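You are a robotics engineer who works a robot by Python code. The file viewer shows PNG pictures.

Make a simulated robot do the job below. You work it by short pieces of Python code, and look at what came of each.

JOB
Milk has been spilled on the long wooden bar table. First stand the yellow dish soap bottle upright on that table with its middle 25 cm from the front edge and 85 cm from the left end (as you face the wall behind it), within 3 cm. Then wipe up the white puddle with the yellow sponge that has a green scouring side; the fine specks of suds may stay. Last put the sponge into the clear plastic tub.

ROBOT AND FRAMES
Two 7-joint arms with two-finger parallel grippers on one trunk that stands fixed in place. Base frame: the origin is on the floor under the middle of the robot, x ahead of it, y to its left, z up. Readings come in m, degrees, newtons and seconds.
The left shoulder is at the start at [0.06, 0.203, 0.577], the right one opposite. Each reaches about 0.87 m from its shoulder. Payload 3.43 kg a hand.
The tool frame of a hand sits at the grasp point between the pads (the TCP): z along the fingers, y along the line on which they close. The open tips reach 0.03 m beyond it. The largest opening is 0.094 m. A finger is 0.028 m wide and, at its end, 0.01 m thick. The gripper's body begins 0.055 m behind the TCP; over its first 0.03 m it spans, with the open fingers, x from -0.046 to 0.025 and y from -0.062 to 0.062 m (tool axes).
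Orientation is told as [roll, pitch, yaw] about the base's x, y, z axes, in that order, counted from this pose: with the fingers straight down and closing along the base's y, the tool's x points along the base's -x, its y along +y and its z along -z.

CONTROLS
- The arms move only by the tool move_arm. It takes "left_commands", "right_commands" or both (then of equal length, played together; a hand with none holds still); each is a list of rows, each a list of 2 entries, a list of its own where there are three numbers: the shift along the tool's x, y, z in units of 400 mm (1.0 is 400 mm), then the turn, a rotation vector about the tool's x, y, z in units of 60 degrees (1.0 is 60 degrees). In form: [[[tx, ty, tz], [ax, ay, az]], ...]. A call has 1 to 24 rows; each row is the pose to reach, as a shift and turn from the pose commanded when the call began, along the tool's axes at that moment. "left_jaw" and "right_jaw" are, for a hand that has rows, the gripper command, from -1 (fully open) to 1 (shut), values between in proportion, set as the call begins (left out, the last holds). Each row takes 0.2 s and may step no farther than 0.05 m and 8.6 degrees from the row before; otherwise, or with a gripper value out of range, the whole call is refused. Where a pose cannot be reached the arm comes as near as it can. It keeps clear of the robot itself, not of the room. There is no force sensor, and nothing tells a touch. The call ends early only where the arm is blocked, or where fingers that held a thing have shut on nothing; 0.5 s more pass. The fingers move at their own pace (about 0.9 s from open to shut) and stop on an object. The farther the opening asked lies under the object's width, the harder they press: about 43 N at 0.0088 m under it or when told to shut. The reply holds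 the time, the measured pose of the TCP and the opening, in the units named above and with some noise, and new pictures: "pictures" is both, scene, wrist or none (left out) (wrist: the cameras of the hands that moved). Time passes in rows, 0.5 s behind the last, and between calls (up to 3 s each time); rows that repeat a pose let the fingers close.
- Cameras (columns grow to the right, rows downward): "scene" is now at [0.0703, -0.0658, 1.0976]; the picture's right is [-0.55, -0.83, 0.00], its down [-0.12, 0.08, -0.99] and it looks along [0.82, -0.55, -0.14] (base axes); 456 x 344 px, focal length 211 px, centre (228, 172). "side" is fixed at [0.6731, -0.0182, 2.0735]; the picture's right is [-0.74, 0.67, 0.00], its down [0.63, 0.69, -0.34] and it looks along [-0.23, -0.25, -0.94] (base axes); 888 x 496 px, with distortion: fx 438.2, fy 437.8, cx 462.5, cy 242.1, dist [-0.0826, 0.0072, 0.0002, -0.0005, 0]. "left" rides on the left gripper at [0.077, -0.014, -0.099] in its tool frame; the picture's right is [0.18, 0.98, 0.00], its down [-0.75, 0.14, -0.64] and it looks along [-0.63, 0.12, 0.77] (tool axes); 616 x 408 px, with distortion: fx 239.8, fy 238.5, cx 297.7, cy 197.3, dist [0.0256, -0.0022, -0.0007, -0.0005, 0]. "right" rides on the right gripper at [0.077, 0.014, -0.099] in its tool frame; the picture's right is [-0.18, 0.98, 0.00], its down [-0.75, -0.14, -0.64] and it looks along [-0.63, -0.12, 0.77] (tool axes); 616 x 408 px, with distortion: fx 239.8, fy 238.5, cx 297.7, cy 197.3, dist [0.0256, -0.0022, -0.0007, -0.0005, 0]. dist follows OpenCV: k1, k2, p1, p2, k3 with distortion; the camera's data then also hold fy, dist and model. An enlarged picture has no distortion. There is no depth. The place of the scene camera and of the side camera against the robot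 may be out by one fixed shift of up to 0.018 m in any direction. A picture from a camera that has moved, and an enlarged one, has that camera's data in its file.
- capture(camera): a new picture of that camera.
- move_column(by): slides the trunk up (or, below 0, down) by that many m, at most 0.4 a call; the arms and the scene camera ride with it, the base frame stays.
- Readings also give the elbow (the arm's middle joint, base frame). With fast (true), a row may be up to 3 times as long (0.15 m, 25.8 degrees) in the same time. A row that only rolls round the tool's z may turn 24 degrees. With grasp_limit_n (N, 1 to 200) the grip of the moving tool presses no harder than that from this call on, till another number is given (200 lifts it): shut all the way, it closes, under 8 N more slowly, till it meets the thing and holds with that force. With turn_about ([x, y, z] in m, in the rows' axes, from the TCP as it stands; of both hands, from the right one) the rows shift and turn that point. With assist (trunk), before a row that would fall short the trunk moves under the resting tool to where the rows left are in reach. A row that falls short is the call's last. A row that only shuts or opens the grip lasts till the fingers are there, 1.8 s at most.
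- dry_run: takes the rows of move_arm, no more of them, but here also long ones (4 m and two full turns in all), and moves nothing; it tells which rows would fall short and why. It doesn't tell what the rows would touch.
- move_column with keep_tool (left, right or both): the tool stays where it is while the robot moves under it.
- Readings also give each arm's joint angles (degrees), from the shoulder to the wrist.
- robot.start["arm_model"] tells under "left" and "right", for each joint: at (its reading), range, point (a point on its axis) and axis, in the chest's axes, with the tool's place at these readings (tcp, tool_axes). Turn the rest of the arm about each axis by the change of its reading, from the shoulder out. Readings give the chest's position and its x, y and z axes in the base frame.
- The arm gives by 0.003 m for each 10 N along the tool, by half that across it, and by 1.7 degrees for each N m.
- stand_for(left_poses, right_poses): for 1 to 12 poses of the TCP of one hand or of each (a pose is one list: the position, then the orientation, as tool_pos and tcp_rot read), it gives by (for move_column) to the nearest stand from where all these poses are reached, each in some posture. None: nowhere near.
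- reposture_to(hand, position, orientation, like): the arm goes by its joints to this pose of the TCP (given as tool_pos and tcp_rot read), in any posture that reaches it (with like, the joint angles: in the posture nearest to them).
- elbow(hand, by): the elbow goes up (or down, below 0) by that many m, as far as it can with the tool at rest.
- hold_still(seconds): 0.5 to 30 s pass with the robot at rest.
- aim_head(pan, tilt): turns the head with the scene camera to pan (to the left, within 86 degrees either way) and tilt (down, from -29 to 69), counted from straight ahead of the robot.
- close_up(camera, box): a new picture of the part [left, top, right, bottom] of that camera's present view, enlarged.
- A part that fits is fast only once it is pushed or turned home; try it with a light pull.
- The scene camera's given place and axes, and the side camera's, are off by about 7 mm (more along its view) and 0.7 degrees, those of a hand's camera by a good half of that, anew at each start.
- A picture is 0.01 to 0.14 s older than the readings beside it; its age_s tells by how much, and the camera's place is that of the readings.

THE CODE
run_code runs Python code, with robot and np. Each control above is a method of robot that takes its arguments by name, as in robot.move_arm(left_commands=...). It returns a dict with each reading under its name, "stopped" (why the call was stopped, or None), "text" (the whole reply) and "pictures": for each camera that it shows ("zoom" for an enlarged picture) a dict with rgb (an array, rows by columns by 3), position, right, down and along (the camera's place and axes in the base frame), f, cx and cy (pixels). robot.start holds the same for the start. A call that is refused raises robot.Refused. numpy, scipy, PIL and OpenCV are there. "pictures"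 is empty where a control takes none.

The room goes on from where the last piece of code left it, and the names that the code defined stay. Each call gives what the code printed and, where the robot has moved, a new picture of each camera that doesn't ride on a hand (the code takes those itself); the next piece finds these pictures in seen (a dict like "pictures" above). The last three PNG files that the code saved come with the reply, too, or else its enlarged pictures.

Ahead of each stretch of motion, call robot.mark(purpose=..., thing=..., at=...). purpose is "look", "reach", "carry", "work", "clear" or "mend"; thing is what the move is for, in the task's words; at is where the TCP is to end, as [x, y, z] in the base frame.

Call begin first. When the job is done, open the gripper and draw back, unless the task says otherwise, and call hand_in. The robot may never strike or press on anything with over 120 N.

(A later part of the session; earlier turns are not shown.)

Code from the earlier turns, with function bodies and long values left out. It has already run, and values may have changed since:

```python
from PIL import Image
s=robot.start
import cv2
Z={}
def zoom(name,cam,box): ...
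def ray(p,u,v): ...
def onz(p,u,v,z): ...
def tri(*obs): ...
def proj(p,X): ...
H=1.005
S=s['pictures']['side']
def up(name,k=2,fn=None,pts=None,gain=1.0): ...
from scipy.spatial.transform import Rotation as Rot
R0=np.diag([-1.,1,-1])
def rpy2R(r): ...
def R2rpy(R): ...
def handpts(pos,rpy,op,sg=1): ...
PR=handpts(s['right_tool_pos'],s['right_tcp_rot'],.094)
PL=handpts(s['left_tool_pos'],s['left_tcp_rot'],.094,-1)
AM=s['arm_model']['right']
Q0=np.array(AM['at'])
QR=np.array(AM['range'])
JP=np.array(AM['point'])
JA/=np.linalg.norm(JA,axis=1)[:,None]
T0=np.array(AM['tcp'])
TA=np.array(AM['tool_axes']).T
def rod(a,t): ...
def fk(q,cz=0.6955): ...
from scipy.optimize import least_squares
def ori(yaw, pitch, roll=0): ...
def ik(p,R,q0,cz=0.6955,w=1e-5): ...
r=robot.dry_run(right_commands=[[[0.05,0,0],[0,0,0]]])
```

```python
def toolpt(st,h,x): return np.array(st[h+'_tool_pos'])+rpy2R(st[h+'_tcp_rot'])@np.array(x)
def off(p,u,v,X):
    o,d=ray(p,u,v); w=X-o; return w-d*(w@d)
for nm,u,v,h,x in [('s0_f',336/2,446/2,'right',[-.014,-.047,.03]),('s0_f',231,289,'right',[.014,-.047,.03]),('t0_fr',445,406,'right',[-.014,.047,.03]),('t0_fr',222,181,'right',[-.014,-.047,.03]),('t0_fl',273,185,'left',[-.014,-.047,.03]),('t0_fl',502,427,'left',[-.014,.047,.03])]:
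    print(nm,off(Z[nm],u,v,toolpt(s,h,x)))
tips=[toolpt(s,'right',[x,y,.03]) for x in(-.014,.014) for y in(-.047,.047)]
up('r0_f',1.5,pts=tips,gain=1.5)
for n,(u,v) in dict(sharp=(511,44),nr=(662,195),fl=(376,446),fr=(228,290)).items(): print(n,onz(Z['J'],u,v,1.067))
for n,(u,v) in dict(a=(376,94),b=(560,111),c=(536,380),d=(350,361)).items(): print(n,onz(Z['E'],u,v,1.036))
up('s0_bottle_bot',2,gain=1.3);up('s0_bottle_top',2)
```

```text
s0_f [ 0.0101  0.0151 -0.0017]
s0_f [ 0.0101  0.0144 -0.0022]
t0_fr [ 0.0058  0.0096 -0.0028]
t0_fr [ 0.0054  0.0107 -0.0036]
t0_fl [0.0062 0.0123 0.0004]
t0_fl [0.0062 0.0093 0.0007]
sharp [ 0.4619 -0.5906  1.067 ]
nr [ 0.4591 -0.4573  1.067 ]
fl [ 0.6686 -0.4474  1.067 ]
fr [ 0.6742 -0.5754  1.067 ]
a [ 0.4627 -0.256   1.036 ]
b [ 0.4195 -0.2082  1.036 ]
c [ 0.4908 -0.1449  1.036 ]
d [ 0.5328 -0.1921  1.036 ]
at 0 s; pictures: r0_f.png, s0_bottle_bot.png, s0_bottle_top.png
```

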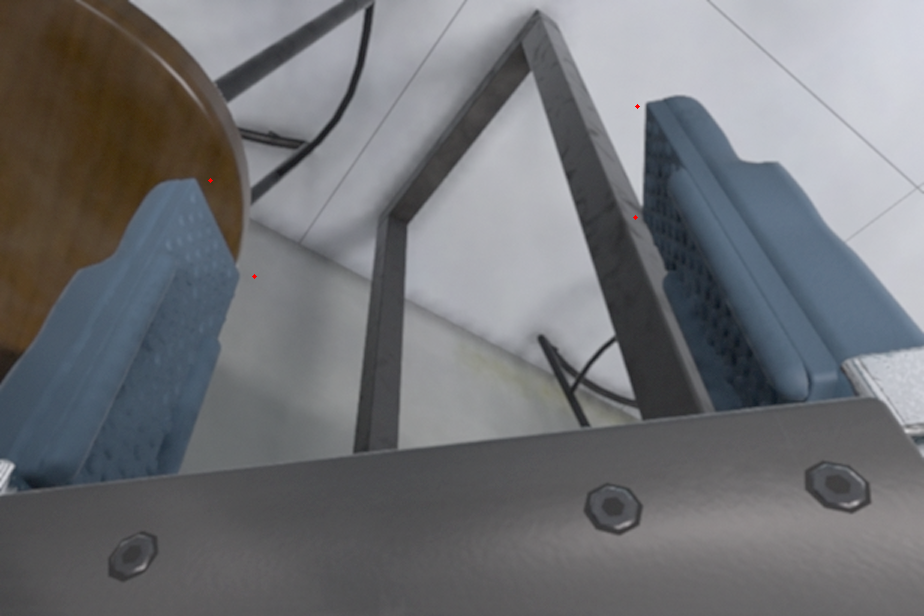

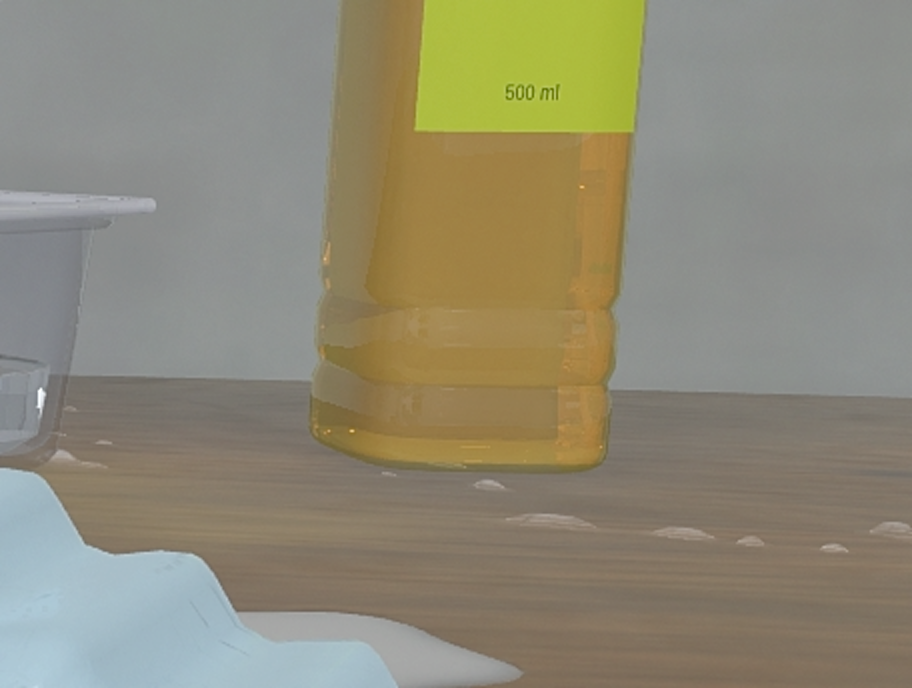

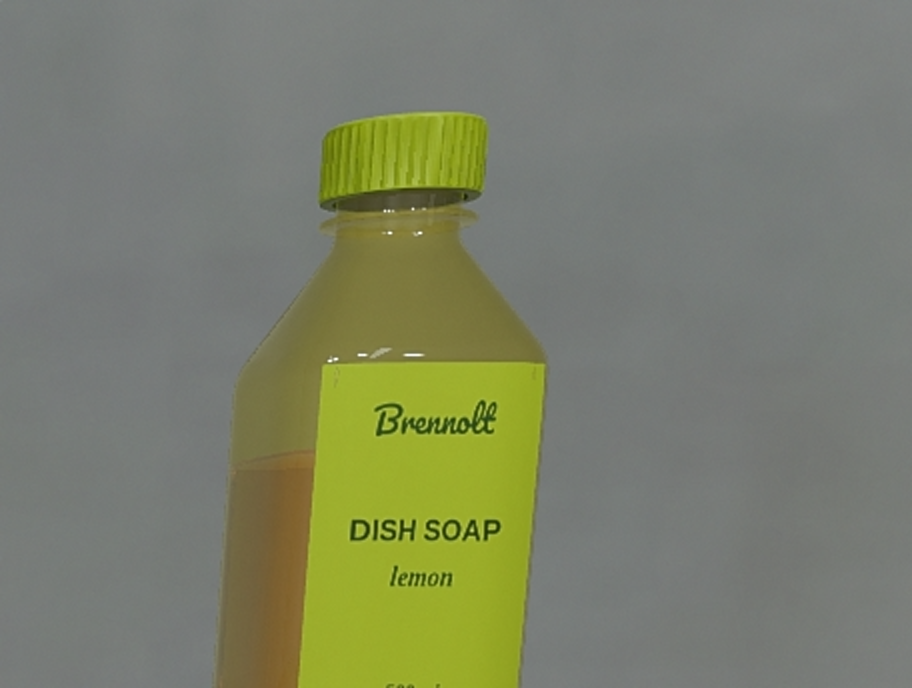

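```python
a=tri((Z['I'],434,236),(Z['s0_bottle_top'],323/2,365/2));b=tri((Z['I'],442,150),(Z['s0_bottle_top'],273,181));print(a,b)
a=onz(Z['I'],434,236,1.168);b=onz(Z['I'],442,150,1.168);print(a,b,np.degrees(np.arctan2(*(a-b)[1::-1]))-90)
print('cap',onz(Z['I'],336,101,1.228))
FL=np.array([.7262,.1191]);U=np.array([-.709,-.705]);U/=np.linalg.norm(U);V=np.array([-U[1],U[0]])
def uv(p): p=np.asarray(p); return np.stack([(p[...,:2]-FL)@U,(p[...,:2]-FL)@V],-1)
def xy(u,v,z): return np.r_[FL+u*U+v*V,z]
def dtable(P):
    P=np.atleast_2d(P);v=uv(P)[:,1];dz=np.maximum(P[:,2]-H,(H-.05)-P[:,2]);dv=-v
    return np.where((dz<0)&(dv<0),np.maximum(dz,dv),np.hypot(np.maximum(dz,0),np.maximum(dv,0)))
def boxpts(x,y,z,n=4): return np.array([[a,b,c] for a in np.linspace(*x,n) for b in np.linspace(*y,n+2) for c in np.linspace(*z,n)])
def handcloud(op):
    h=op/2
    return dict(f=np.r_[boxpts((-.014,.014),(h,h+.013),(-.055,.03)),boxpts((-.014,.014),(-h-.013,-h),(-.055,.03))],
      b=np.r_[boxpts((-.025,.025),(-.062,.062),(-.11,-.055)),boxpts((-.05,-.02),(-.018,.018),(-.115,-.065)),boxpts((-.04,.04),(-.04,.04),(-.2,-.11))],
      c=boxpts((.062,.108),(-.005,.037),(-.132,-.087)))
def clear(q,p=None,R=None,cz=.6955,op=.094):
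    p_,R_,J=fk(q,cz)
    if p is None:p,R=p_,R_
    t=np.linspace(0,1,40)[:,None]
    d=dict(upper=dtable(J[1]+t*(J[3]-J[1])).min()-.055,fore=dtable(J[3]+t*(J[5]-J[3])).min()-.042,wrist=dtable(J[5]).min()-.055)
    for k,c in handcloud(op).items(): d[k]=dtable(p+c@R.T).min()
    return {k:round(float(v),3) for k,v in d.items()}
from scipy.interpolate import PchipInterpolator,CubicSpline
def path(W,vmax=.03,amax=6.5,ease=True,n=None):
    # W: rows x,y,z,yaw,pitch,roll ; smooth curve, eased timing
    W=np.array(W,float);Rs=[ori(*w[3:]) for w in W]
    c=np.r_[0,np.cumsum([max(np.linalg.norm(W[i+1,:3]-W[i,:3])/vmax,np.degrees(Rot.from_matrix(Rs[i].T@Rs[i+1]).magnitude())/amax) for i in range(len(W)-1)])]
    f=PchipInterpolator(c,W);tt=np.linspace(0,c[-1],400);D=f(tt);RR=Rot.from_matrix([ori(*w[3:]) for w in D])
    ds=np.maximum(np.linalg.norm(np.diff(D[:,:3],axis=0),axis=1)/vmax,np.degrees((RR[:-1].inv()*RR[1:]).magnitude())/amax);sc=np.r_[0,np.cumsum(ds)]
    n=n or int(np.ceil(sc[-1]+(2 if ease else 0)))
    w=np.ones(n)
    if ease: w=np.minimum(1,np.minimum(np.arange(1,n+1),np.arange(n,0,-1))/3.)
    return [(d[:3],ori(*d[3:])) for d in f(np.interp(np.cumsum(w)/w.sum()*sc[-1],sc,tt))]
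def sim(P,q,op=.094,every=1):
    for i,(p,R) in enumerate(P):
        q,e=ik(p,R,q)
        if i%every==0 or i==len(P)-1: print(i,p.round(3),q.round(0),round(e,4),clear(q,op=op))
    return q
def rows(P,p0,R0_):
    return [[(R0_.T@(p-p0)/.4).tolist(),(np.degrees(Rot.from_matrix(R0_.T@R).as_rotvec())/60).tolist()] for p,R in P]
p0=np.array(s['right_tool_pos'])
q=Q0.copy()
for cz in np.linspace(.5775,.6955,8): q,e=ik(p0,ori(0,90),q,cz)
print(q,fk(q)[2][3],clear(q))
W=[[*p0,0,90,0],[.275,-.19,.90,-12,78,0],[.25,-.225,1.0,-25,60,0],[.255,-.29,1.10,-36,42,0],[.28,-.40,1.165,-44,25,0],[.31,-.52,1.165,-48,15,0]]
P=path(W);print(len(P));q1=sim(P,q)
```

```text
(array([ 0.417 , -0.6395,  1.1687]), [0.0062, 0.0062]) (array([ 0.3858, -0.6726,  1.1669]), [0.0088, 0.0088])
[ 0.4224 -0.6355  1.168 ] [ 0.3945 -0.6657  1.168 ] -42.74848956438718
cap [ 0.4291 -0.6678  1.228 ]
[ 13.3951 -13.4086  31.3859 107.6154 -12.1842  89.9671  17.5922] [ 0.0158 -0.2918  1.0272] {'upper': 0.156, 'fore': 0.04, 'wrist': 0.027, 'f': 0.043, 'b': -0.004, 'c': 0.098}
21
0 [ 0.313 -0.2    0.862] [ 13. -15.  32. 108. -12.  89.  19.] 0.0 {'upper': 0.166, 'fore': 0.05, 'wrist': 0.037, 'f': 0.041, 'b': 0.006, 'c': 0.108}
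1 [ 0.3   -0.195  0.871] [ 13. -19.  32. 110. -11.  89.  22.] 0.0 {'upper': 0.185, 'fore': 0.072, 'wrist': 0.059, 'f': 0.042, 'b': 0.024, 'c': 0.127}
2 [ 0.283 -0.191  0.888] [ 13. -24.  33. 110. -10.  89.  26.] 0.0 {'upper': 0.206, 'fore': 0.104, 'wrist': 0.091, 'f': 0.055, 'b': 0.045, 'c': 0.151}
3 [ 0.271 -0.191  0.909] [ 13. -28.  34. 109. -11.  89.  29.] 0.0 {'upper': 0.223, 'fore': 0.134, 'wrist': 0.121, 'f': 0.066, 'b': 0.059, 'c': 0.168}
4 [ 0.261 -0.198  0.935] [ 14. -32.  35. 106. -12.  90.  31.] 0.0 {'upper': 0.235, 'fore': 0.162, 'wrist': 0.149, 'f': 0.065, 'b': 0.069, 'c': 0.178}
5 [ 0.254 -0.208  0.962] [ 15. -34.  35. 103. -14.  91.  32.] 0.0 {'upper': 0.243, 'fore': 0.185, 'wrist': 0.172, 'f': 0.055, 'b': 0.076, 'c': 0.182}
6 [ 0.25  -0.22   0.989] [ 16. -35.  35.  99. -16.  92.  32.] 0.0 {'upper': 0.248, 'fore': 0.206, 'wrist': 0.193, 'f': 0.048, 'b': 0.088, 'c': 0.185}
7 [ 0.25  -0.233  1.016] [ 18. -36.  36.  95. -19.  93.  33.] 0.0 {'upper': 0.251, 'fore': 0.221, 'wrist': 0.21, 'f': 0.041, 'b': 0.103, 'c': 0.186}
8 [ 0.251 -0.247  1.043] [ 20. -36.  36.  91. -23.  93.  33.] 0.0 {'upper': 0.252, 'fore': 0.233, 'wrist': 0.225, 'f': 0.038, 'b': 0.12, 'c': 0.186}
9 [ 0.252 -0.263  1.068] [ 22. -35.  36.  87. -26.  92.  32.] 0.0 {'upper': 0.251, 'fore': 0.24, 'wrist': 0.237, 'f': 0.05, 'b': 0.134, 'c': 0.185}
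10 [ 0.254 -0.281  1.091] [ 24. -35.  36.  83. -29.  91.  31.] 0.0 {'upper': 0.25, 'fore': 0.243, 'wrist': 0.245, 'f': 0.061, 'b': 0.142, 'c': 0.183}
11 [ 0.257 -0.303  1.112] [ 25. -35.  35.  81. -32.  88.  30.] 0.0 {'upper': 0.249, 'fore': 0.243, 'wrist': 0.248, 'f': 0.078, 'b': 0.147, 'c': 0.178}
12 [ 0.261 -0.325  1.131] [ 26. -34.  34.  78. -35.  86.  29.] 0.0 {'upper': 0.245, 'fore': 0.239, 'wrist': 0.248, 'f': 0.097, 'b': 0.152, 'c': 0.169}
13 [ 0.267 -0.349  1.148] [ 27. -32.  32.  76. -38.  82.  28.] 0.0 {'upper': 0.241, 'fore': 0.232, 'wrist': 0.245, 'f': 0.115, 'b': 0.158, 'c': 0.155}
14 [ 0.274 -0.375  1.161] [ 27. -31.  30.  75. -40.  78.  27.] 0.0 {'upper': 0.237, 'fore': 0.223, 'wrist': 0.238, 'f': 0.129, 'b': 0.161, 'c': 0.139}
15 [ 0.281 -0.404  1.165] [ 27. -31.  27.  76. -42.  73.  27.] 0.0 {'upper': 0.235, 'fore': 0.21, 'wrist': 0.222, 'f': 0.135, 'b': 0.16, 'c': 0.119}
16 [ 0.288 -0.433  1.165] [ 26. -31.  23.  78. -43.  67.  27.] 0.0 {'upper': 0.232, 'fore': 0.195, 'wrist': 0.204, 'f': 0.136, 'b': 0.157, 'c': 0.099}
17 [ 0.295 -0.462  1.165] [ 26. -30.  19.  79. -45.  61.  27.] 0.0 {'upper': 0.228, 'fore': 0.178, 'wrist': 0.187, 'f': 0.137, 'b': 0.154, 'c': 0.087}
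18 [ 0.303 -0.491  1.165] [ 26. -28.  15.  78. -46.  56.  26.] 0.0 {'upper': 0.221, 'fore': 0.162, 'wrist': 0.173, 'f': 0.138, 'b': 0.152, 'c': 0.082}
19 [ 0.308 -0.51   1.165] [ 26. -27.  13.  78. -46.  54.  26.] 0.0 {'upper': 0.216, 'fore': 0.151, 'wrist': 0.165, 'f': 0.138, 'b': 0.151, 'c': 0.079}
20 [ 0.31  -0.52   1.165] [ 25. -26.  12.  77. -46.  52.  25.] 0.0 {'upper': 0.212, 'fore': 0.146, 'wrist': 0.161, 'f': 0.139, 'b': 0.15, 'c': 0.078}
at 0 s; pictures: none, as the robot has not moved
```

```python
CMD=[np.array([.3200,-.2032,.8577]),ori(0,90)]
LOG=[]
def show(r):
    print({k:r[k] for k in('stopped','time','right_tool_pos','right_tcp_rot','right_opening','right_joint angles','right_elbow','chest position') if k in r})
    Rm=rpy2R(r['right_tcp_rot'])
    print(' err mm',((np.array(r['right_tool_pos'])-CMD[0])*1000).round(1),'deg',np.degrees(Rot.from_matrix(Rm@CMD[1].T).as_rotvec()).round(2),clear(np.array(r['right_joint angles']),np.array(r['right_tool_pos']),Rm,cz=r['chest position'][2],op=r['right_opening']))
def go(P,**kw):
    global last
    assert len(P)<=24,len(P)
    rw=rows(P,*CMD)
    d=robot.dry_run(right_commands=rw)
    if 'every row' not in d['text']: raise Exception(d['text'])
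    r=robot.move_arm(right_commands=rw,**kw);CMD[:]=[P[-1][0].copy(),P[-1][1].copy()];last=r;LOG.append(r);show(r)
    if r['stopped']: print(r['text']); raise Exception('stopped')
    return r
P=path([[*CMD[0],0,90,0],[.29,-.197,.88,-8,81,0],[.272,-.208,.925,-20,70,0]])
q=Q0.copy()
for p,R in P:
    q,e=ik(p,R,q,.5775);print(q.round(0),round(e,4),clear(q,cz=.5775))
print([min(clear(q,cz=c).values()) for c in np.linspace(.5775,.6955,6)])
robot.mark(purpose='reach',thing='yellow dish soap bottle',at=[.435,-.657,1.13])
r=go(P)
r=robot.move_column(by=float(r['trunk travel left (down, up)'][1]));print(r['text'])
```

```text
[ 12.  -8.  39.  82. -15. 111.  23.] 0.0 {'upper': 0.134, 'fore': 0.048, 'wrist': 0.035, 'f': 0.041, 'b': 0.004, 'c': 0.106}
[ 12. -11.  39.  83. -14. 110.  25.] 0.0 {'upper': 0.149, 'fore': 0.065, 'wrist': 0.052, 'f': 0.041, 'b': 0.018, 'c': 0.121}
[ 12. -14.  39.  83. -15. 109.  28.] 0.0 {'upper': 0.166, 'fore': 0.089, 'wrist': 0.076, 'f': 0.046, 'b': 0.034, 'c': 0.138}
[ 12. -16.  40.  83. -16. 108.  31.] 0.0 {'upper': 0.179, 'fore': 0.11, 'wrist': 0.097, 'f': 0.054, 'b': 0.043, 'c': 0.151}
[ 13. -18.  41.  81. -18. 108.  34.] 0.0 {'upper': 0.189, 'fore': 0.128, 'wrist': 0.117, 'f': 0.058, 'b': 0.052, 'c': 0.161}
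[ 14. -19.  43.  79. -20. 109.  36.] 0.0 {'upper': 0.193, 'fore': 0.138, 'wrist': 0.129, 'f': 0.059, 'b': 0.056, 'c': 0.165}
[ 14. -19.  43.  78. -21. 109.  37.] 0.0 {'upper': 0.194, 'fore': 0.142, 'wrist': 0.134, 'f': 0.057, 'b': 0.058, 'c': 0.166}
[0.057, 0.05, 0.042, 0.042, 0.042, 0.044]
{'stopped': None, 'time': 2.5, 'right_tool_pos': [0.2726, -0.2087, 0.9254], 'right_tcp_rot': [0.2, -20.0, -19.8], 'right_opening': 0.0939, 'right_joint angles': [13.6, -18.2, 43.3, 77.3, -21.1, 110.0, 36.9], 'right_elbow': [-0.0151, -0.2789, 0.9047], 'chest position': [0.0005, -0.0002, 0.5775]}
 err mm [ 0.6 -0.7  0.4] deg [ 0.18 -0.06  0.27] {'upper': 0.191, 'fore': 0.144, 'wrist': 0.137, 'f': 0.056, 'b': 0.056, 'c': 0.165}
time: 4.5
left_tool_pos: [0.4257, 0.2028, 0.968]
left_tcp_rot: [0.0, 0.1, 0.0]
left_opening: 0.0944
left_joint angles: [-26.4, 11.6, -2.8, 62.5, -19.3, 113.0, 17.1]
left_elbow: [0.1557, 0.2745, 1.0221]
right_tool_pos: [0.2721, -0.2085, 1.0424]
right_tcp_rot: [0.2, -19.9, -19.8]
right_opening: 0.0939
right_joint angles: [13.7, -18.3, 43.4, 77.4, -20.9, 110.0, 36.8]
right_elbow: [-0.0153, -0.2769, 1.0255]
trunk travel left (down, up): [-0.25, 0.0]
chest position: [0.0005, -0.0006, 0.6934]
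chest axes: [[1.0, 0.0, -0.0014], [0.0, 1.0, 0.0], [0.0014, 0.0, 1.0]]
head pan, tilt: [-33.7, 8.0]
at 5 s; pictures: scene, side
```

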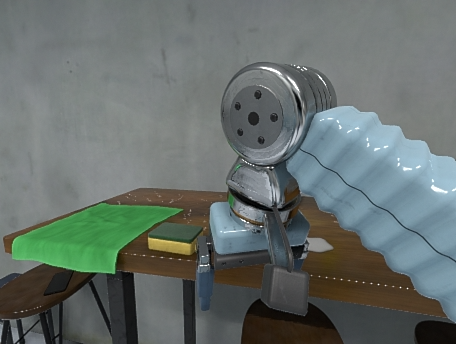

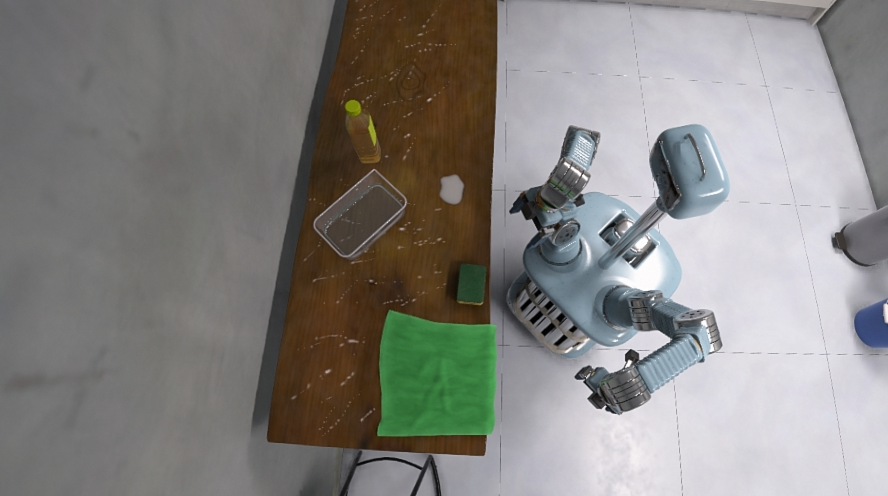

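```python
st1=r;CMD[0][2]=1.0424
zoom('s1_f','scene',[170,265,246,322]);zoom('s1_sp','scene',[135,210,211,267]);zoom('s1_BL','scene',[95,170,195,245]);zoom('s1_FL','scene',[0,210,76,267]);zoom('s1_pud','scene',[290,220,366,277]);zoom('t1_f','side',[500,180,560,230])
Z['r1']=robot.capture(camera='right')['pictures']['right'];Z['s1']=seen['scene']
P=path([[*CMD[0],-20,70,0],[.268,-.30,1.105,-35,50,0],[.283,-.42,1.158,-42,29,0],[.311,-.541,1.168,-43,15,0]],vmax=.033)
q=sim(P,np.array(r['right_joint angles']),every=2)
st2=go(P,pictures='wrist');Z['r2']=st2['pictures']['right'];up('r1',1.5);up('r2',1.5)
```

```text
0 [ 0.271 -0.214  1.048] [ 14. -19.  43.  78. -22. 109.  37.] 0.0 {'upper': 0.19, 'fore': 0.192, 'wrist': 0.224, 'f': 0.043, 'b': 0.118, 'c': 0.193}
2 [ 0.269 -0.249  1.074] [ 16. -22.  41.  75. -28. 107.  36.] 0.0 {'upper': 0.2, 'fore': 0.203, 'wrist': 0.238, 'f': 0.052, 'b': 0.136, 'c': 0.191}
4 [ 0.268 -0.301  1.105] [ 17. -24.  36.  73. -35. 101.  33.] 0.0 {'upper': 0.21, 'fore': 0.21, 'wrist': 0.245, 'f': 0.069, 'b': 0.144, 'c': 0.179}
6 [ 0.273 -0.357  1.136] [ 17. -26.  31.  71. -42.  92.  29.] 0.0 {'upper': 0.213, 'fore': 0.206, 'wrist': 0.241, 'f': 0.101, 'b': 0.15, 'c': 0.155}
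8 [ 0.282 -0.416  1.157] [ 16. -26.  22.  72. -46.  80.  26.] 0.0 {'upper': 0.212, 'fore': 0.192, 'wrist': 0.222, 'f': 0.125, 'b': 0.158, 'c': 0.119}
10 [ 0.295 -0.479  1.165] [ 13. -27.  12.  74. -48.  66.  23.] 0.0 {'upper': 0.208, 'fore': 0.166, 'wrist': 0.19, 'f': 0.136, 'b': 0.157, 'c': 0.091}
12 [ 0.308 -0.531  1.168] [ 11. -25.   3.  74. -47.  55.  20.] 0.0 {'upper': 0.197, 'fore': 0.138, 'wrist': 0.166, 'f': 0.141, 'b': 0.154, 'c': 0.083}
13 [ 0.311 -0.541  1.168] [ 10. -24.   2.  74. -47.  53.  20.] 0.0 {'upper': 0.194, 'fore': 0.132, 'wrist': 0.162, 'f': 0.142, 'b': 0.153, 'c': 0.081}
{'stopped': None, 'time': 8.4, 'right_tool_pos': [0.3141, -0.5409, 1.1676], 'right_tcp_rot': [0.1, -75.1, -43.2], 'right_opening': 0.0939, 'right_joint angles': [10.9, -24.1, 1.8, 73.0, -46.7, 53.4, 19.3], 'right_elbow': [-0.0453, -0.2961, 1.0121], 'chest position': [0.0003, -0.0009, 0.6935]}
 err mm [ 3.1  0.1 -0.4] deg [-0.05 -0.09 -0.1 ] {'upper': 0.193, 'fore': 0.132, 'wrist': 0.162, 'f': 0.141, 'b': 0.152, 'c': 0.081}
at 8 s; pictures: scene, side, r1.png, r2.png
```

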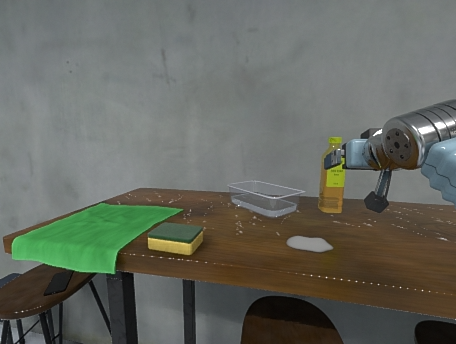

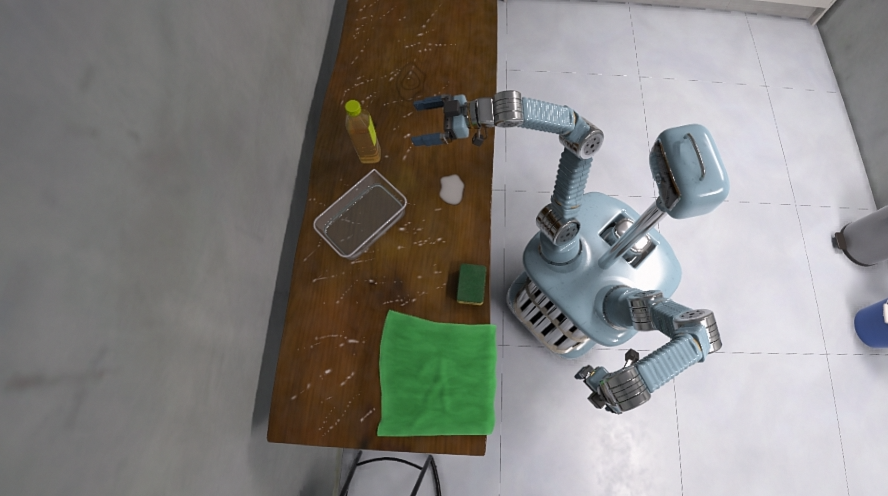

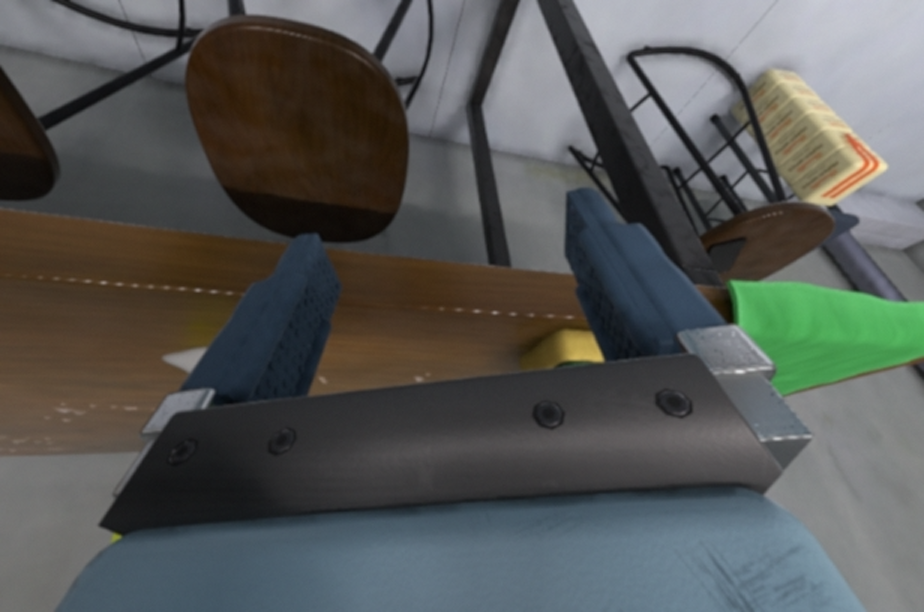

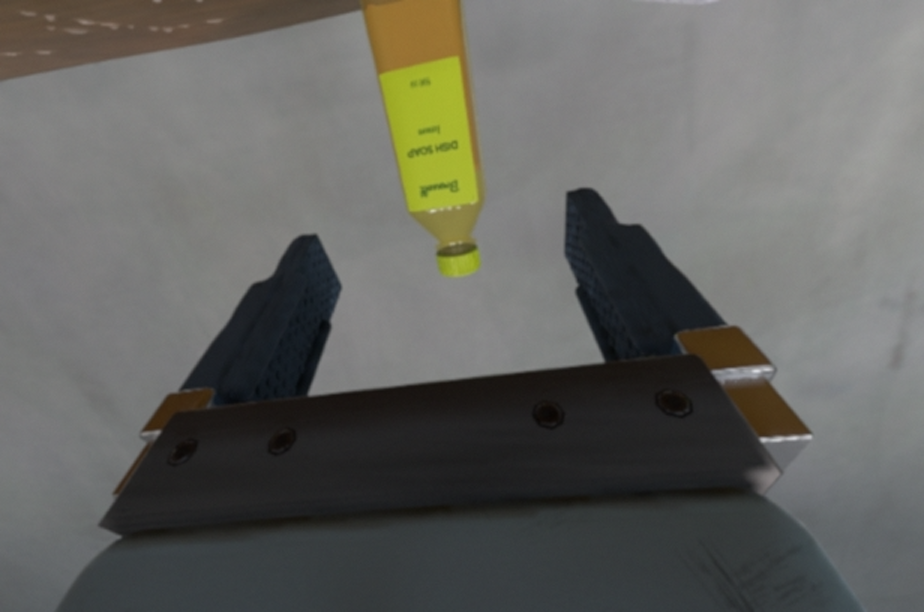

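```python
zoom('t2_f','side',[335,85,455,165]);zoom('s2_f','scene',[305,132,381,189]);zoom('r2_b','right',[200,10,400,200])
zoom('s2_tub','scene',[222,170,312,237]);zoom('s2_pud','scene',[275,195,355,255]);zoom('s2_edge','scene',[130,230,330,344])
c=robot.capture(camera='right');print(c['text'])
up('t2_f',1.5,gain=1.4);up('s2_f',2,gain=1.4);up('r2_b',1.5)
```

```text
taken
at 8 s; pictures: t2_f.png, s2_f.png, r2_b.png
```

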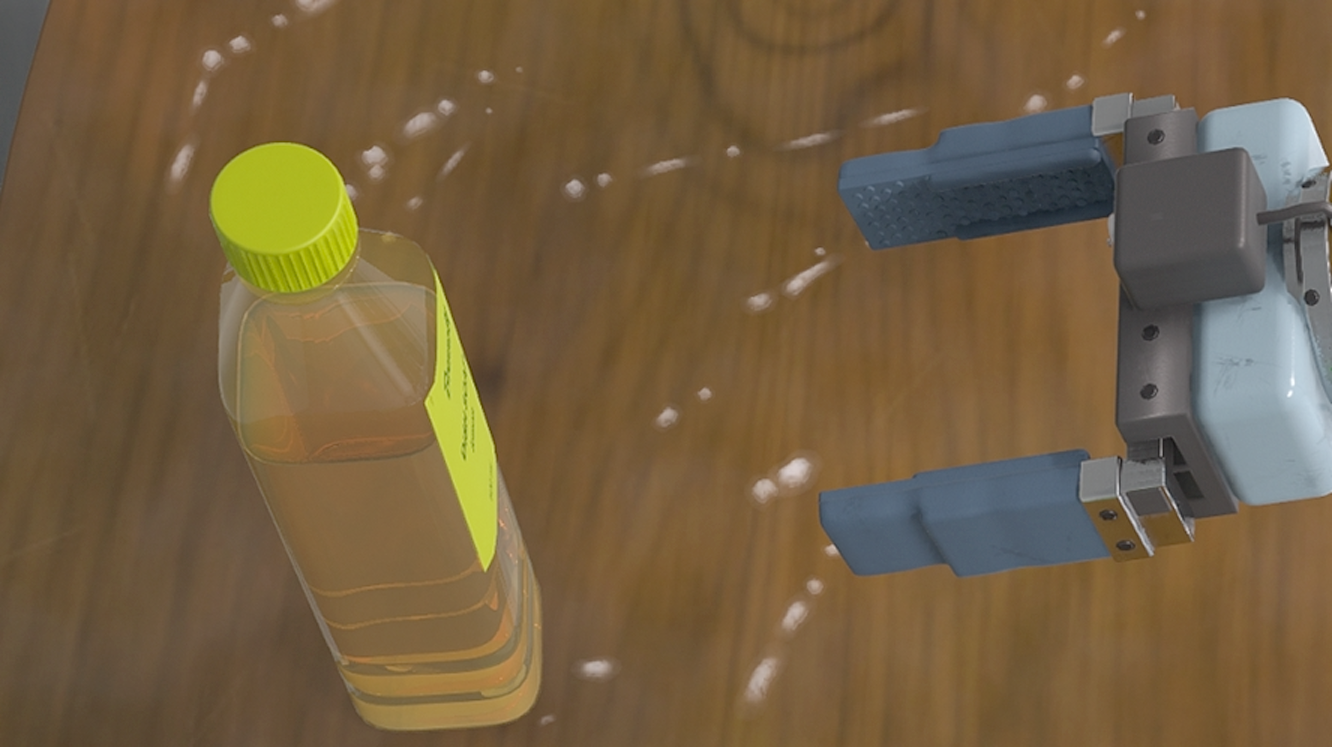

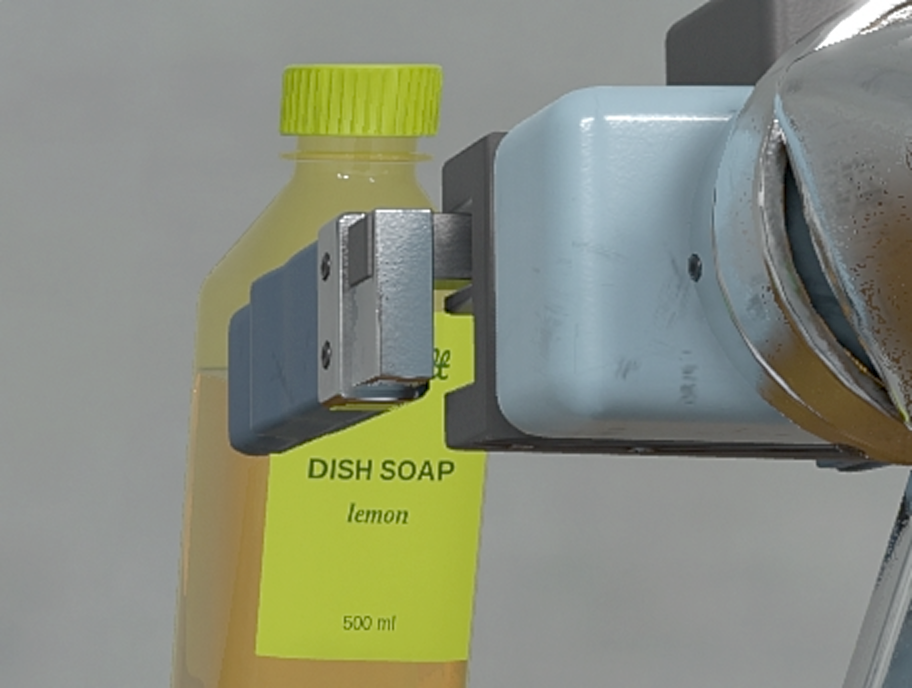

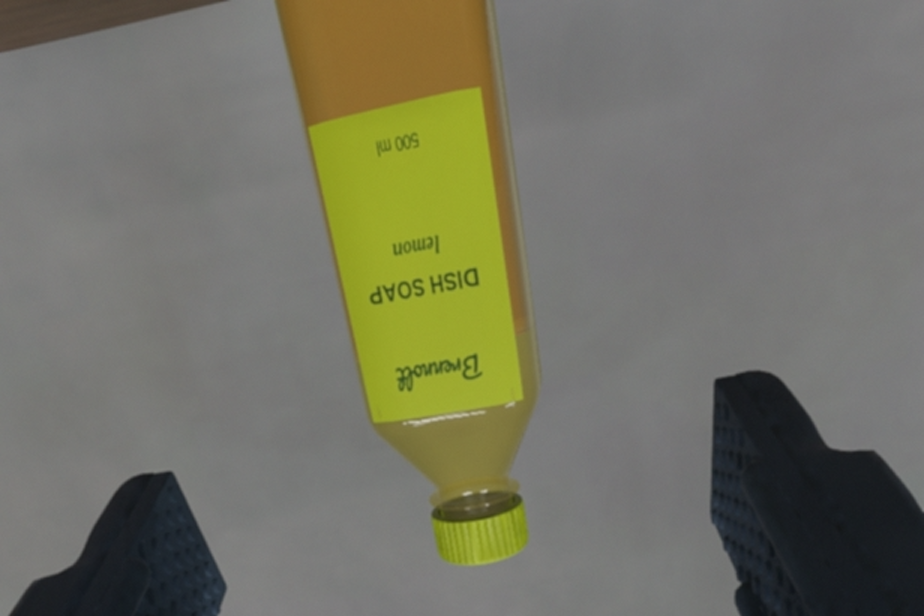

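```python
up('s1_f',2,gain=1.4);up('t1_f',1,gain=1.5);up('s1_sp',2)
```

```text
at 8 s; pictures: s1_f.png, t1_f.png, s1_sp.png
```

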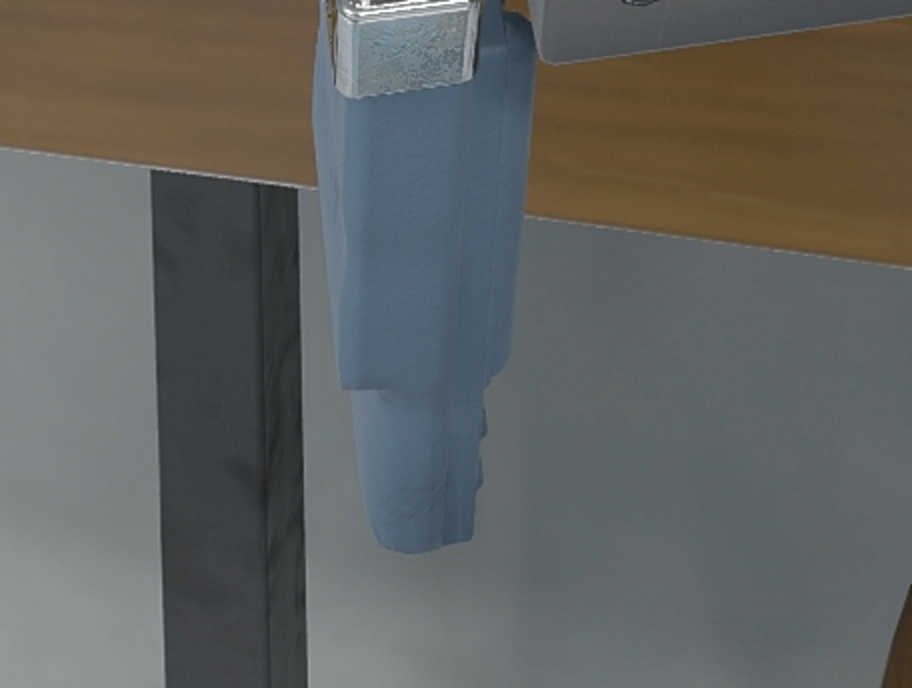

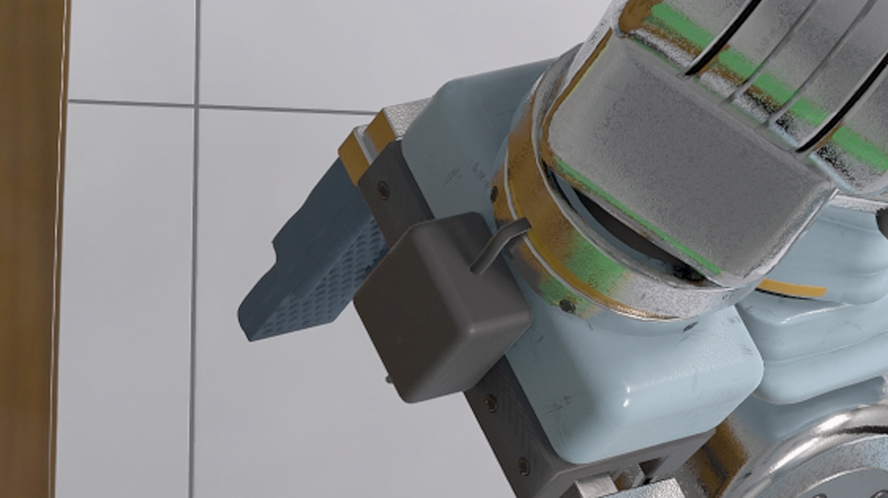

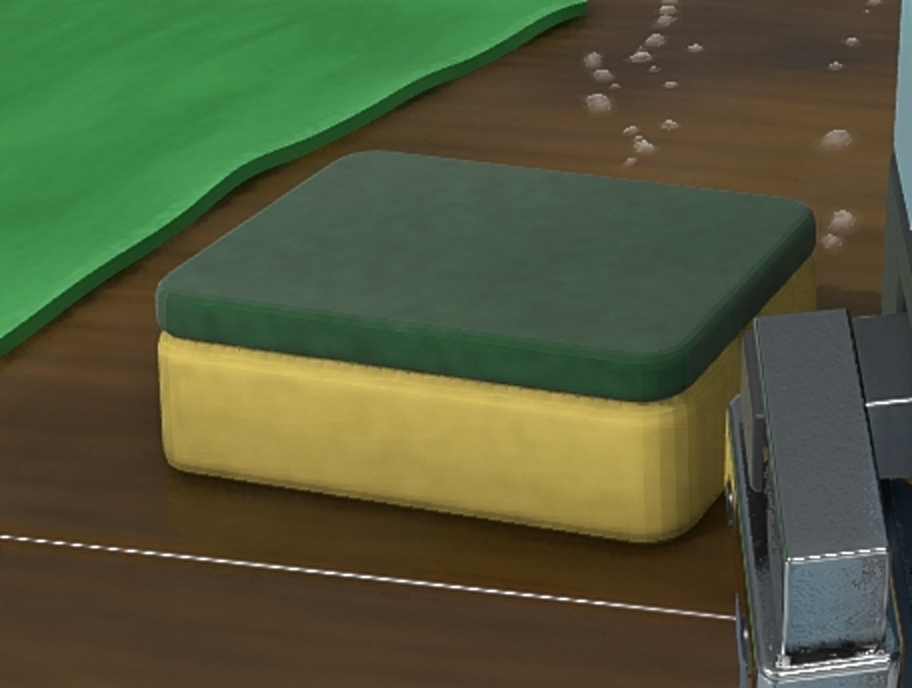

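```python
up('s1_BL',2,gain=1.2);up('s1_FL',2,gain=1.3);up('s2_tub',2)
```

```text
at 8 s; pictures: s1_BL.png, s1_FL.png, s2_tub.png
```

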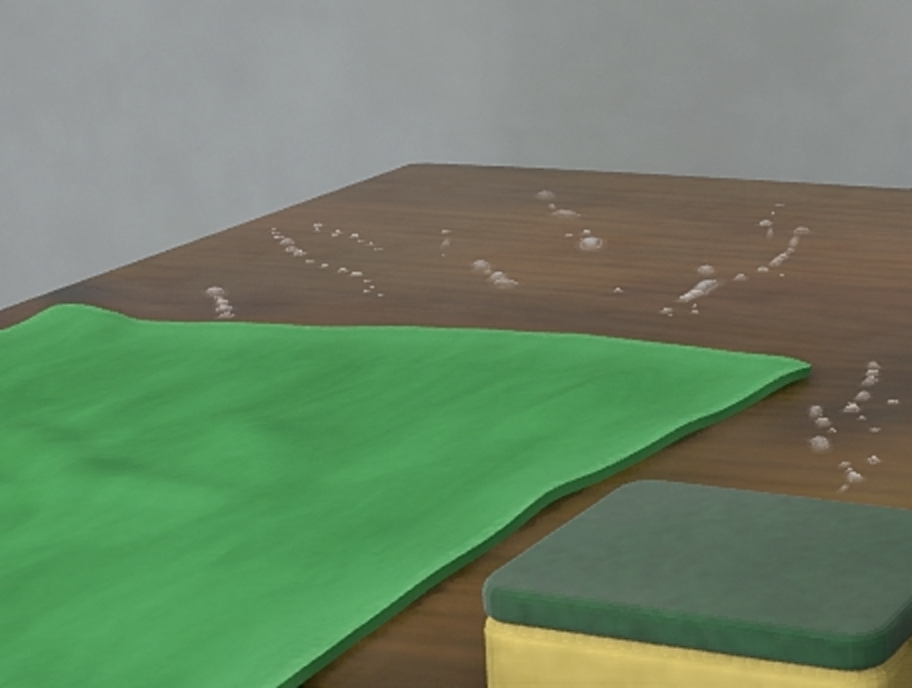

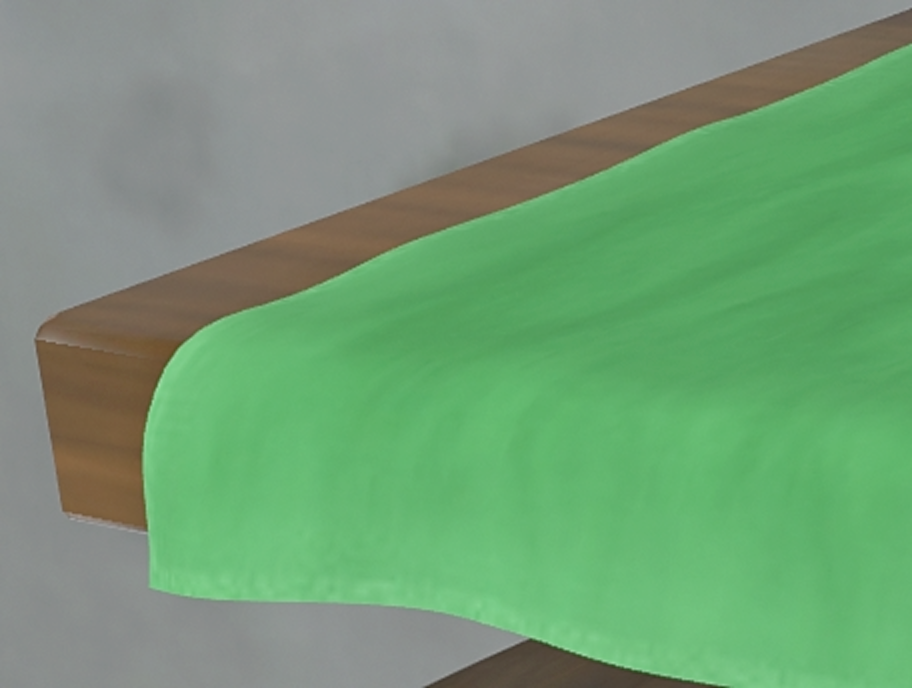

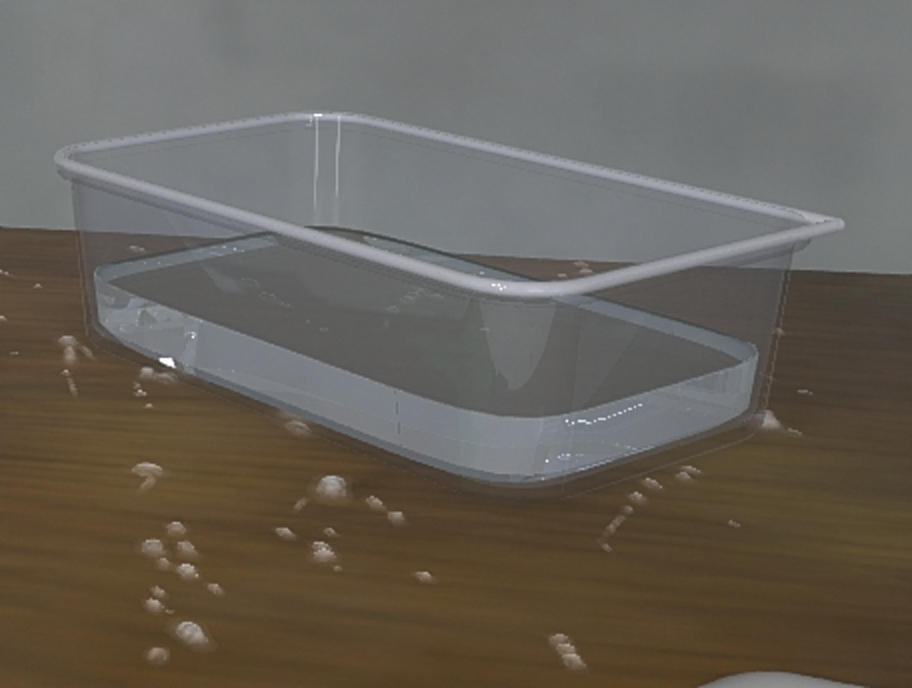

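```python
ST={'0':(s,'right'),'0l':(s,'left'),'1':(st1,'right'),'2':(st2,'right')}
def cam_of(p): 
    return 'side' if p['position'][2]>2 else ('scene' if np.hypot(*p['position'][:2])<.15 else 'right')
FO=[('s0_f',2,'0',-1,-1,336,446),('s0_f',2,'0',1,-1,462,578),('t0_fr',1,'0',-1,1,445,406),('t0_fr',1,'0',-1,-1,222,181),('t0_fl',1,'0l',-1,-1,273,185),('t0_fl',1,'0l',-1,1,502,427),
('r0_f',1.5,'0',1,-1,195,179),('r0_f',1.5,'0',-1,-1,239,274),('r0_f',1.5,'0',1,1,646,103),('r0_f',1.5,'0',-1,1,644,216),('s1_f',2,'1',1,1,472,541),('t1_f',1,'1',-1,-1,250,342),('t1_f',1,'1',1,-1,333,321),
('t2_f',1.5,'2',-1,-1,839,192),('t2_f',1.5,'2',1,-1,873,251),('t2_f',1.5,'2',-1,1,819,492),('r2_b',1.5,'2',1,-1,173,471),('r2_b',1.5,'2',-1,-1,227,587),('r2_b',1.5,'2',1,1,714,379),('r2_b',1.5,'2',-1,1,711,517)]
SO=[('t2_f',1.5,'2',-1,1,1107,515),('t2_f',1.5,'2',1,1,1126,545),('s2_f',2,'2',-1,1,325,265),('s2_f',2,'2',1,1,326,354)]
LM=dict(TL=[('t2_f',1.5,425,402),('s0_bottle_top',2,323,365),('r2_b',1.5,523,400)],TR=[('t2_f',1.5,436,272),('s0_bottle_top',2,546,362),('r2_b',1.5,373,424)],
 LBL=[('t2_f',1.5,486,572),('s0_bottle_bot',2,415,131),('s2_f',2,255,655),('r2_b',1.5,480,87)],LBR=[('s0_bottle_bot',2,634,132),('s2_f',2,468,661),('r2_b',1.5,309,127)],
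 cap=[('t2_f',1.5,278,198),('s2_f',2,362,65)],tub=[('J',1,511,44),('s2_tub',2,843,223),('s0_bottle_bot',2,154,205)],
 k1=[('E',1,86,191),('s1_sp',2,837,141)],k2=[('E',1,204,158),('s1_sp',2,842,220)],k3=[('E',1,45,356),('s1_sp',2,599,104)],k4=[('J',1,823,371),('s2_tub',2,157,656)],k5=[('J',1,636,314),('s2_tub',2,332,490)],k6=[('B',1,314,267),('s1_BL',2,591,244)],
 FL=[('B',1,659,455),('s1_FL',2,36,338)],BL=[('B',1,173,429),('s1_BL',2,412,163)])
CAL={c:np.zeros(6) for c in('side','scene','right')}
def cor(p,C=None):
    c=cam_of(p);x=(C or CAL)[c];A=np.array([p['right'],p['down'],p['along']]).T;q=dict(p)
    if c=='right': q['position']=p['position']+A@x[:3];A2=A@Rot.from_rotvec(x[3:]).as_matrix()
    else: q['position']=p['position']+x[:3];A2=A@Rot.from_rotvec(x[3:]).as_matrix()
    q['right'],q['down'],q['along']=A2.T;return q
def BA():
    global CAL,LMX,G,Hest
    names=list(LM);sn=list(ST)
    X0=np.array([tri(*[(Z[n],u/k,v/k) for n,k,u,v in LM[m]])[0] for m in names])
    g0=np.array([.014,.05,.03,.007,.065,-.04,1.005])
    x0=np.r_[np.zeros(18),g0,np.zeros(3*len(sn)),X0.ravel()]
    def f(x):
        C=dict(side=x[:6],scene=x[6:12],right=x[12:18]);g=x[18:25];D=x[25:25+3*len(sn)].reshape(-1,3);X=x[25+3*len(sn):].reshape(-1,3);R=[];cc={}
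        def c(n):
            if n not in cc: cc[n]=cor(Z[n],C)
            return cc[n]
        for n,k,st,sx,sy,u,v in FO: R+=list(off(c(n),u/k,v/k,toolpt(*ST[st],[sx*g[0],sy*(g[1]+(ST[st][0][ST[st][1]+'_opening']-.094)/2),g[2]])+D[sn.index(st)])/.0006)
        for n,k,st,sx,sy,u,v in SO: R+=list(off(c(n),u/k,v/k,toolpt(*ST[st],[sx*g[3],sy*(g[4]+(ST[st][0][ST[st][1]+'_opening']-.094)/2),g[5]])+D[sn.index(st)])/.0005)
        for m,Xi in zip(names,X):
            for n,k,u,v in LM[m]: R+=list(off(c(n),u/k,v/k,Xi)/(.002 if m in('BL','FL','cap') else .0007))
        for m,Xi in zip(names,X):
            if m[0]=='k': R.append((Xi[2]-g[6])/.001)
        R+=list(x[:3]/.012)+list(x[6:9]/.012)+list((x[:3]-x[6:9])/.008)+list(x[12:15]/.003)+list(x[3:6]/.008)+list(x[9:12]/.008)+list(x[15:18]/.005)+list(D.ravel()/.0006)+list((g-g0)/[.001,.002,.0007,.01,.01,.02,.1])
        return np.array(R)
    r=least_squares(f,x0);x=r.x;CAL=dict(side=x[:6],scene=x[6:12],right=x[12:18]);G=x[18:25]
    LMX=dict(zip(names,x[25+3*len(sn):].reshape(-1,3)));sd=np.sqrt(np.diag(np.linalg.inv(r.jac.T@r.jac)))
    print('rms',np.sqrt(np.mean(r.fun**2)),'max',np.abs(r.fun).max(),np.abs(r.fun).argmax()//3);print(CAL);print(G,sd[18:25]);print(x[25:25+3*len(sn)])
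    for k,v in LMX.items(): print(k,v)
BA()
```

```text
rms 0.5284414203415574 max 3.0925911817428604 27
{'side': array([ 0.0042,  0.0103,  0.0022, -0.0013, -0.0006,  0.0013]), 'scene': array([ 0.0135,  0.0108, -0.0016, -0.0086, -0.0048, -0.0051]), 'right': array([ 0.0011, -0.0003,  0.0048,  0.003 ,  0.0044, -0.0032])}
[ 0.0136  0.048   0.0295  0.0076  0.0631 -0.0489  0.9999] [0.0002 0.0002 0.0006 0.0003 0.0005 0.0007 0.0011]
[-0.0004  0.0005 -0.0001  0.0003  0.0001 -0.     -0.0005  0.0008  0.0001
 -0.001  -0.0008 -0.0001]
TL [ 0.4273 -0.6259  1.166 ]
TR [ 0.3957 -0.6602  1.1649]
LBL [ 0.4271 -0.6255  1.0819]
LBR [ 0.3952 -0.6617  1.082 ]
cap [ 0.4325 -0.6611  1.2238]
tub [ 0.4661 -0.5827  1.0637]
k1 [ 0.5617 -0.2972  0.9999]
k2 [ 0.5224 -0.278   1.0002]
k3 [ 0.6112 -0.2615  0.9998]
k4 [ 0.4533 -0.3265  0.9997]
k5 [ 0.511  -0.4278  0.9998]
k6 [ 0.8766 -0.2674  1.    ]
FL [0.7269 0.12   0.9959]
BL [ 1.0801 -0.2363  0.999 ]
at 8 s; pictures: none, as the robot has not moved
```

```python
H=1.000
E_=np.array([onz(cor(p),u,v,H-.003) for p,u,v in [(Z['B'],660,450),(Z['E'],590,400),(Z['E'],591,100),(Z['G'],575,490),(Z['G'],592,5),(Z['A'],673,10),(S,497,3)]])
c0=E_[:,:2].mean(0);U=np.linalg.svd(E_[:,:2]-c0)[2][0];U*=-np.sign(U[0]);V=np.array([-U[1],U[0]]);print(U,(E_[:,:2]-c0)@V)
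FL=c0+U*((LMX['FL'][:2]-c0)@U);print(FL,uv(LMX['BL']),uv(onz(cor(Z['B']),400,442,H-.003)))
TGT=xy(.85,.25,H);print('target',TGT)
print('cap mid',tri((cor(Z['r2_b']),480/1.5,530/1.5),(cor(Z['s2_f']),180.5,50),(cor(Z['t2_f']),286/1.5,218/1.5)))
print('label',uv(LMX['TL']),uv(LMX['TR']),uv(LMX['LBL']),uv(LMX['LBR']))
BOT=np.array([.4328,-.6622])
d=np.array([np.cos(np.radians(-42)),np.sin(np.radians(-42))]);n=np.array([-d[1],d[0]])
pts=[np.r_[BOT+a*d*.028+b*n*.028,z] for z in(H,1.166) for a,b in[(1,1),(1,-1),(-1,1),(-1,-1),(0,1),(0,-1),(1,0),(-1,0)]]
up(cor(Z['t2_f']),1.5,'o1.png',pts=pts+[TGT],gain=1.4);up(cor(Z['r2_b']),1.5,'o2.png',pts=pts)
GB=np.r_[BOT-.002*d,1.135]
P=path([[*CMD[0],-43,15,0],[*(GB[:2]-.075*d),1.146,-42,13,0],[*GB,-42,12,0]],vmax=.025)
q=sim(P,np.array(st2['right_joint angles']))
```

```text
[-0.7099 -0.7043] [-0.0003 -0.0016  0.0009  0.0023  0.0006 -0.003   0.0011]
[0.7263 0.1206] [0.0002 0.5026] [-0.0008  0.2674]
target [ 0.2989 -0.6555  1.    ]
cap mid (array([ 0.4323, -0.6608,  1.2157]), [0.0004, 0.0005, 0.0002])
label [0.738  0.3194] [0.7846 0.3215] [0.7379 0.319 ] [0.786  0.3222]
0 [ 0.316 -0.547  1.166] [ 11. -24.   1.  73. -46.  52.  19.] 0.0 {'upper': 0.189, 'fore': 0.13, 'wrist': 0.164, 'f': 0.145, 'b': 0.155, 'c': 0.084}
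1 [ 0.327 -0.559  1.162] [ 10. -22.  -2.  73. -46.  50.  18.] 0.0 {'upper': 0.182, 'fore': 0.12, 'wrist': 0.158, 'f': 0.141, 'b': 0.15, 'c': 0.079}
2 [ 0.343 -0.577  1.156] [  9. -20.  -5.  72. -44.  47.  17.] 0.0 {'upper': 0.168, 'fore': 0.105, 'wrist': 0.15, 'f': 0.135, 'b': 0.143, 'c': 0.072}
3 [ 0.359 -0.594  1.15 ] [  8. -17.  -9.  70. -42.  44.  15.] 0.0 {'upper': 0.152, 'fore': 0.09, 'wrist': 0.143, 'f': 0.13, 'b': 0.137, 'c': 0.065}
4 [ 0.377 -0.612  1.146] [  7. -14. -12.  67. -39.  41.  13.] 0.0 {'upper': 0.135, 'fore': 0.077, 'wrist': 0.137, 'f': 0.125, 'b': 0.131, 'c': 0.06}
5 [ 0.394 -0.629  1.142] [  6. -10. -16.  64. -35.  39.  10.] 0.0 {'upper': 0.116, 'fore': 0.063, 'wrist': 0.131, 'f': 0.121, 'b': 0.127, 'c': 0.055}
6 [ 0.413 -0.645  1.138] [  6.  -6. -20.  59. -29.  38.   6.] 0.0 {'upper': 0.095, 'fore': 0.05, 'wrist': 0.127, 'f': 0.118, 'b': 0.122, 'c': 0.051}
7 [ 0.425 -0.656  1.136] [  7.  -3. -22.  56. -24.  37.   3.] 0.0 {'upper': 0.08, 'fore': 0.04, 'wrist': 0.124, 'f': 0.116, 'b': 0.12, 'c': 0.049}
8 [ 0.431 -0.661  1.135] [  8.  -1. -23.  54. -21.  37.   1.] 0.0 {'upper': 0.072, 'fore': 0.035, 'wrist': 0.123, 'f': 0.115, 'b': 0.119, 'c': 0.047}
at 8 s; pictures: o1.png, o2.png
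```

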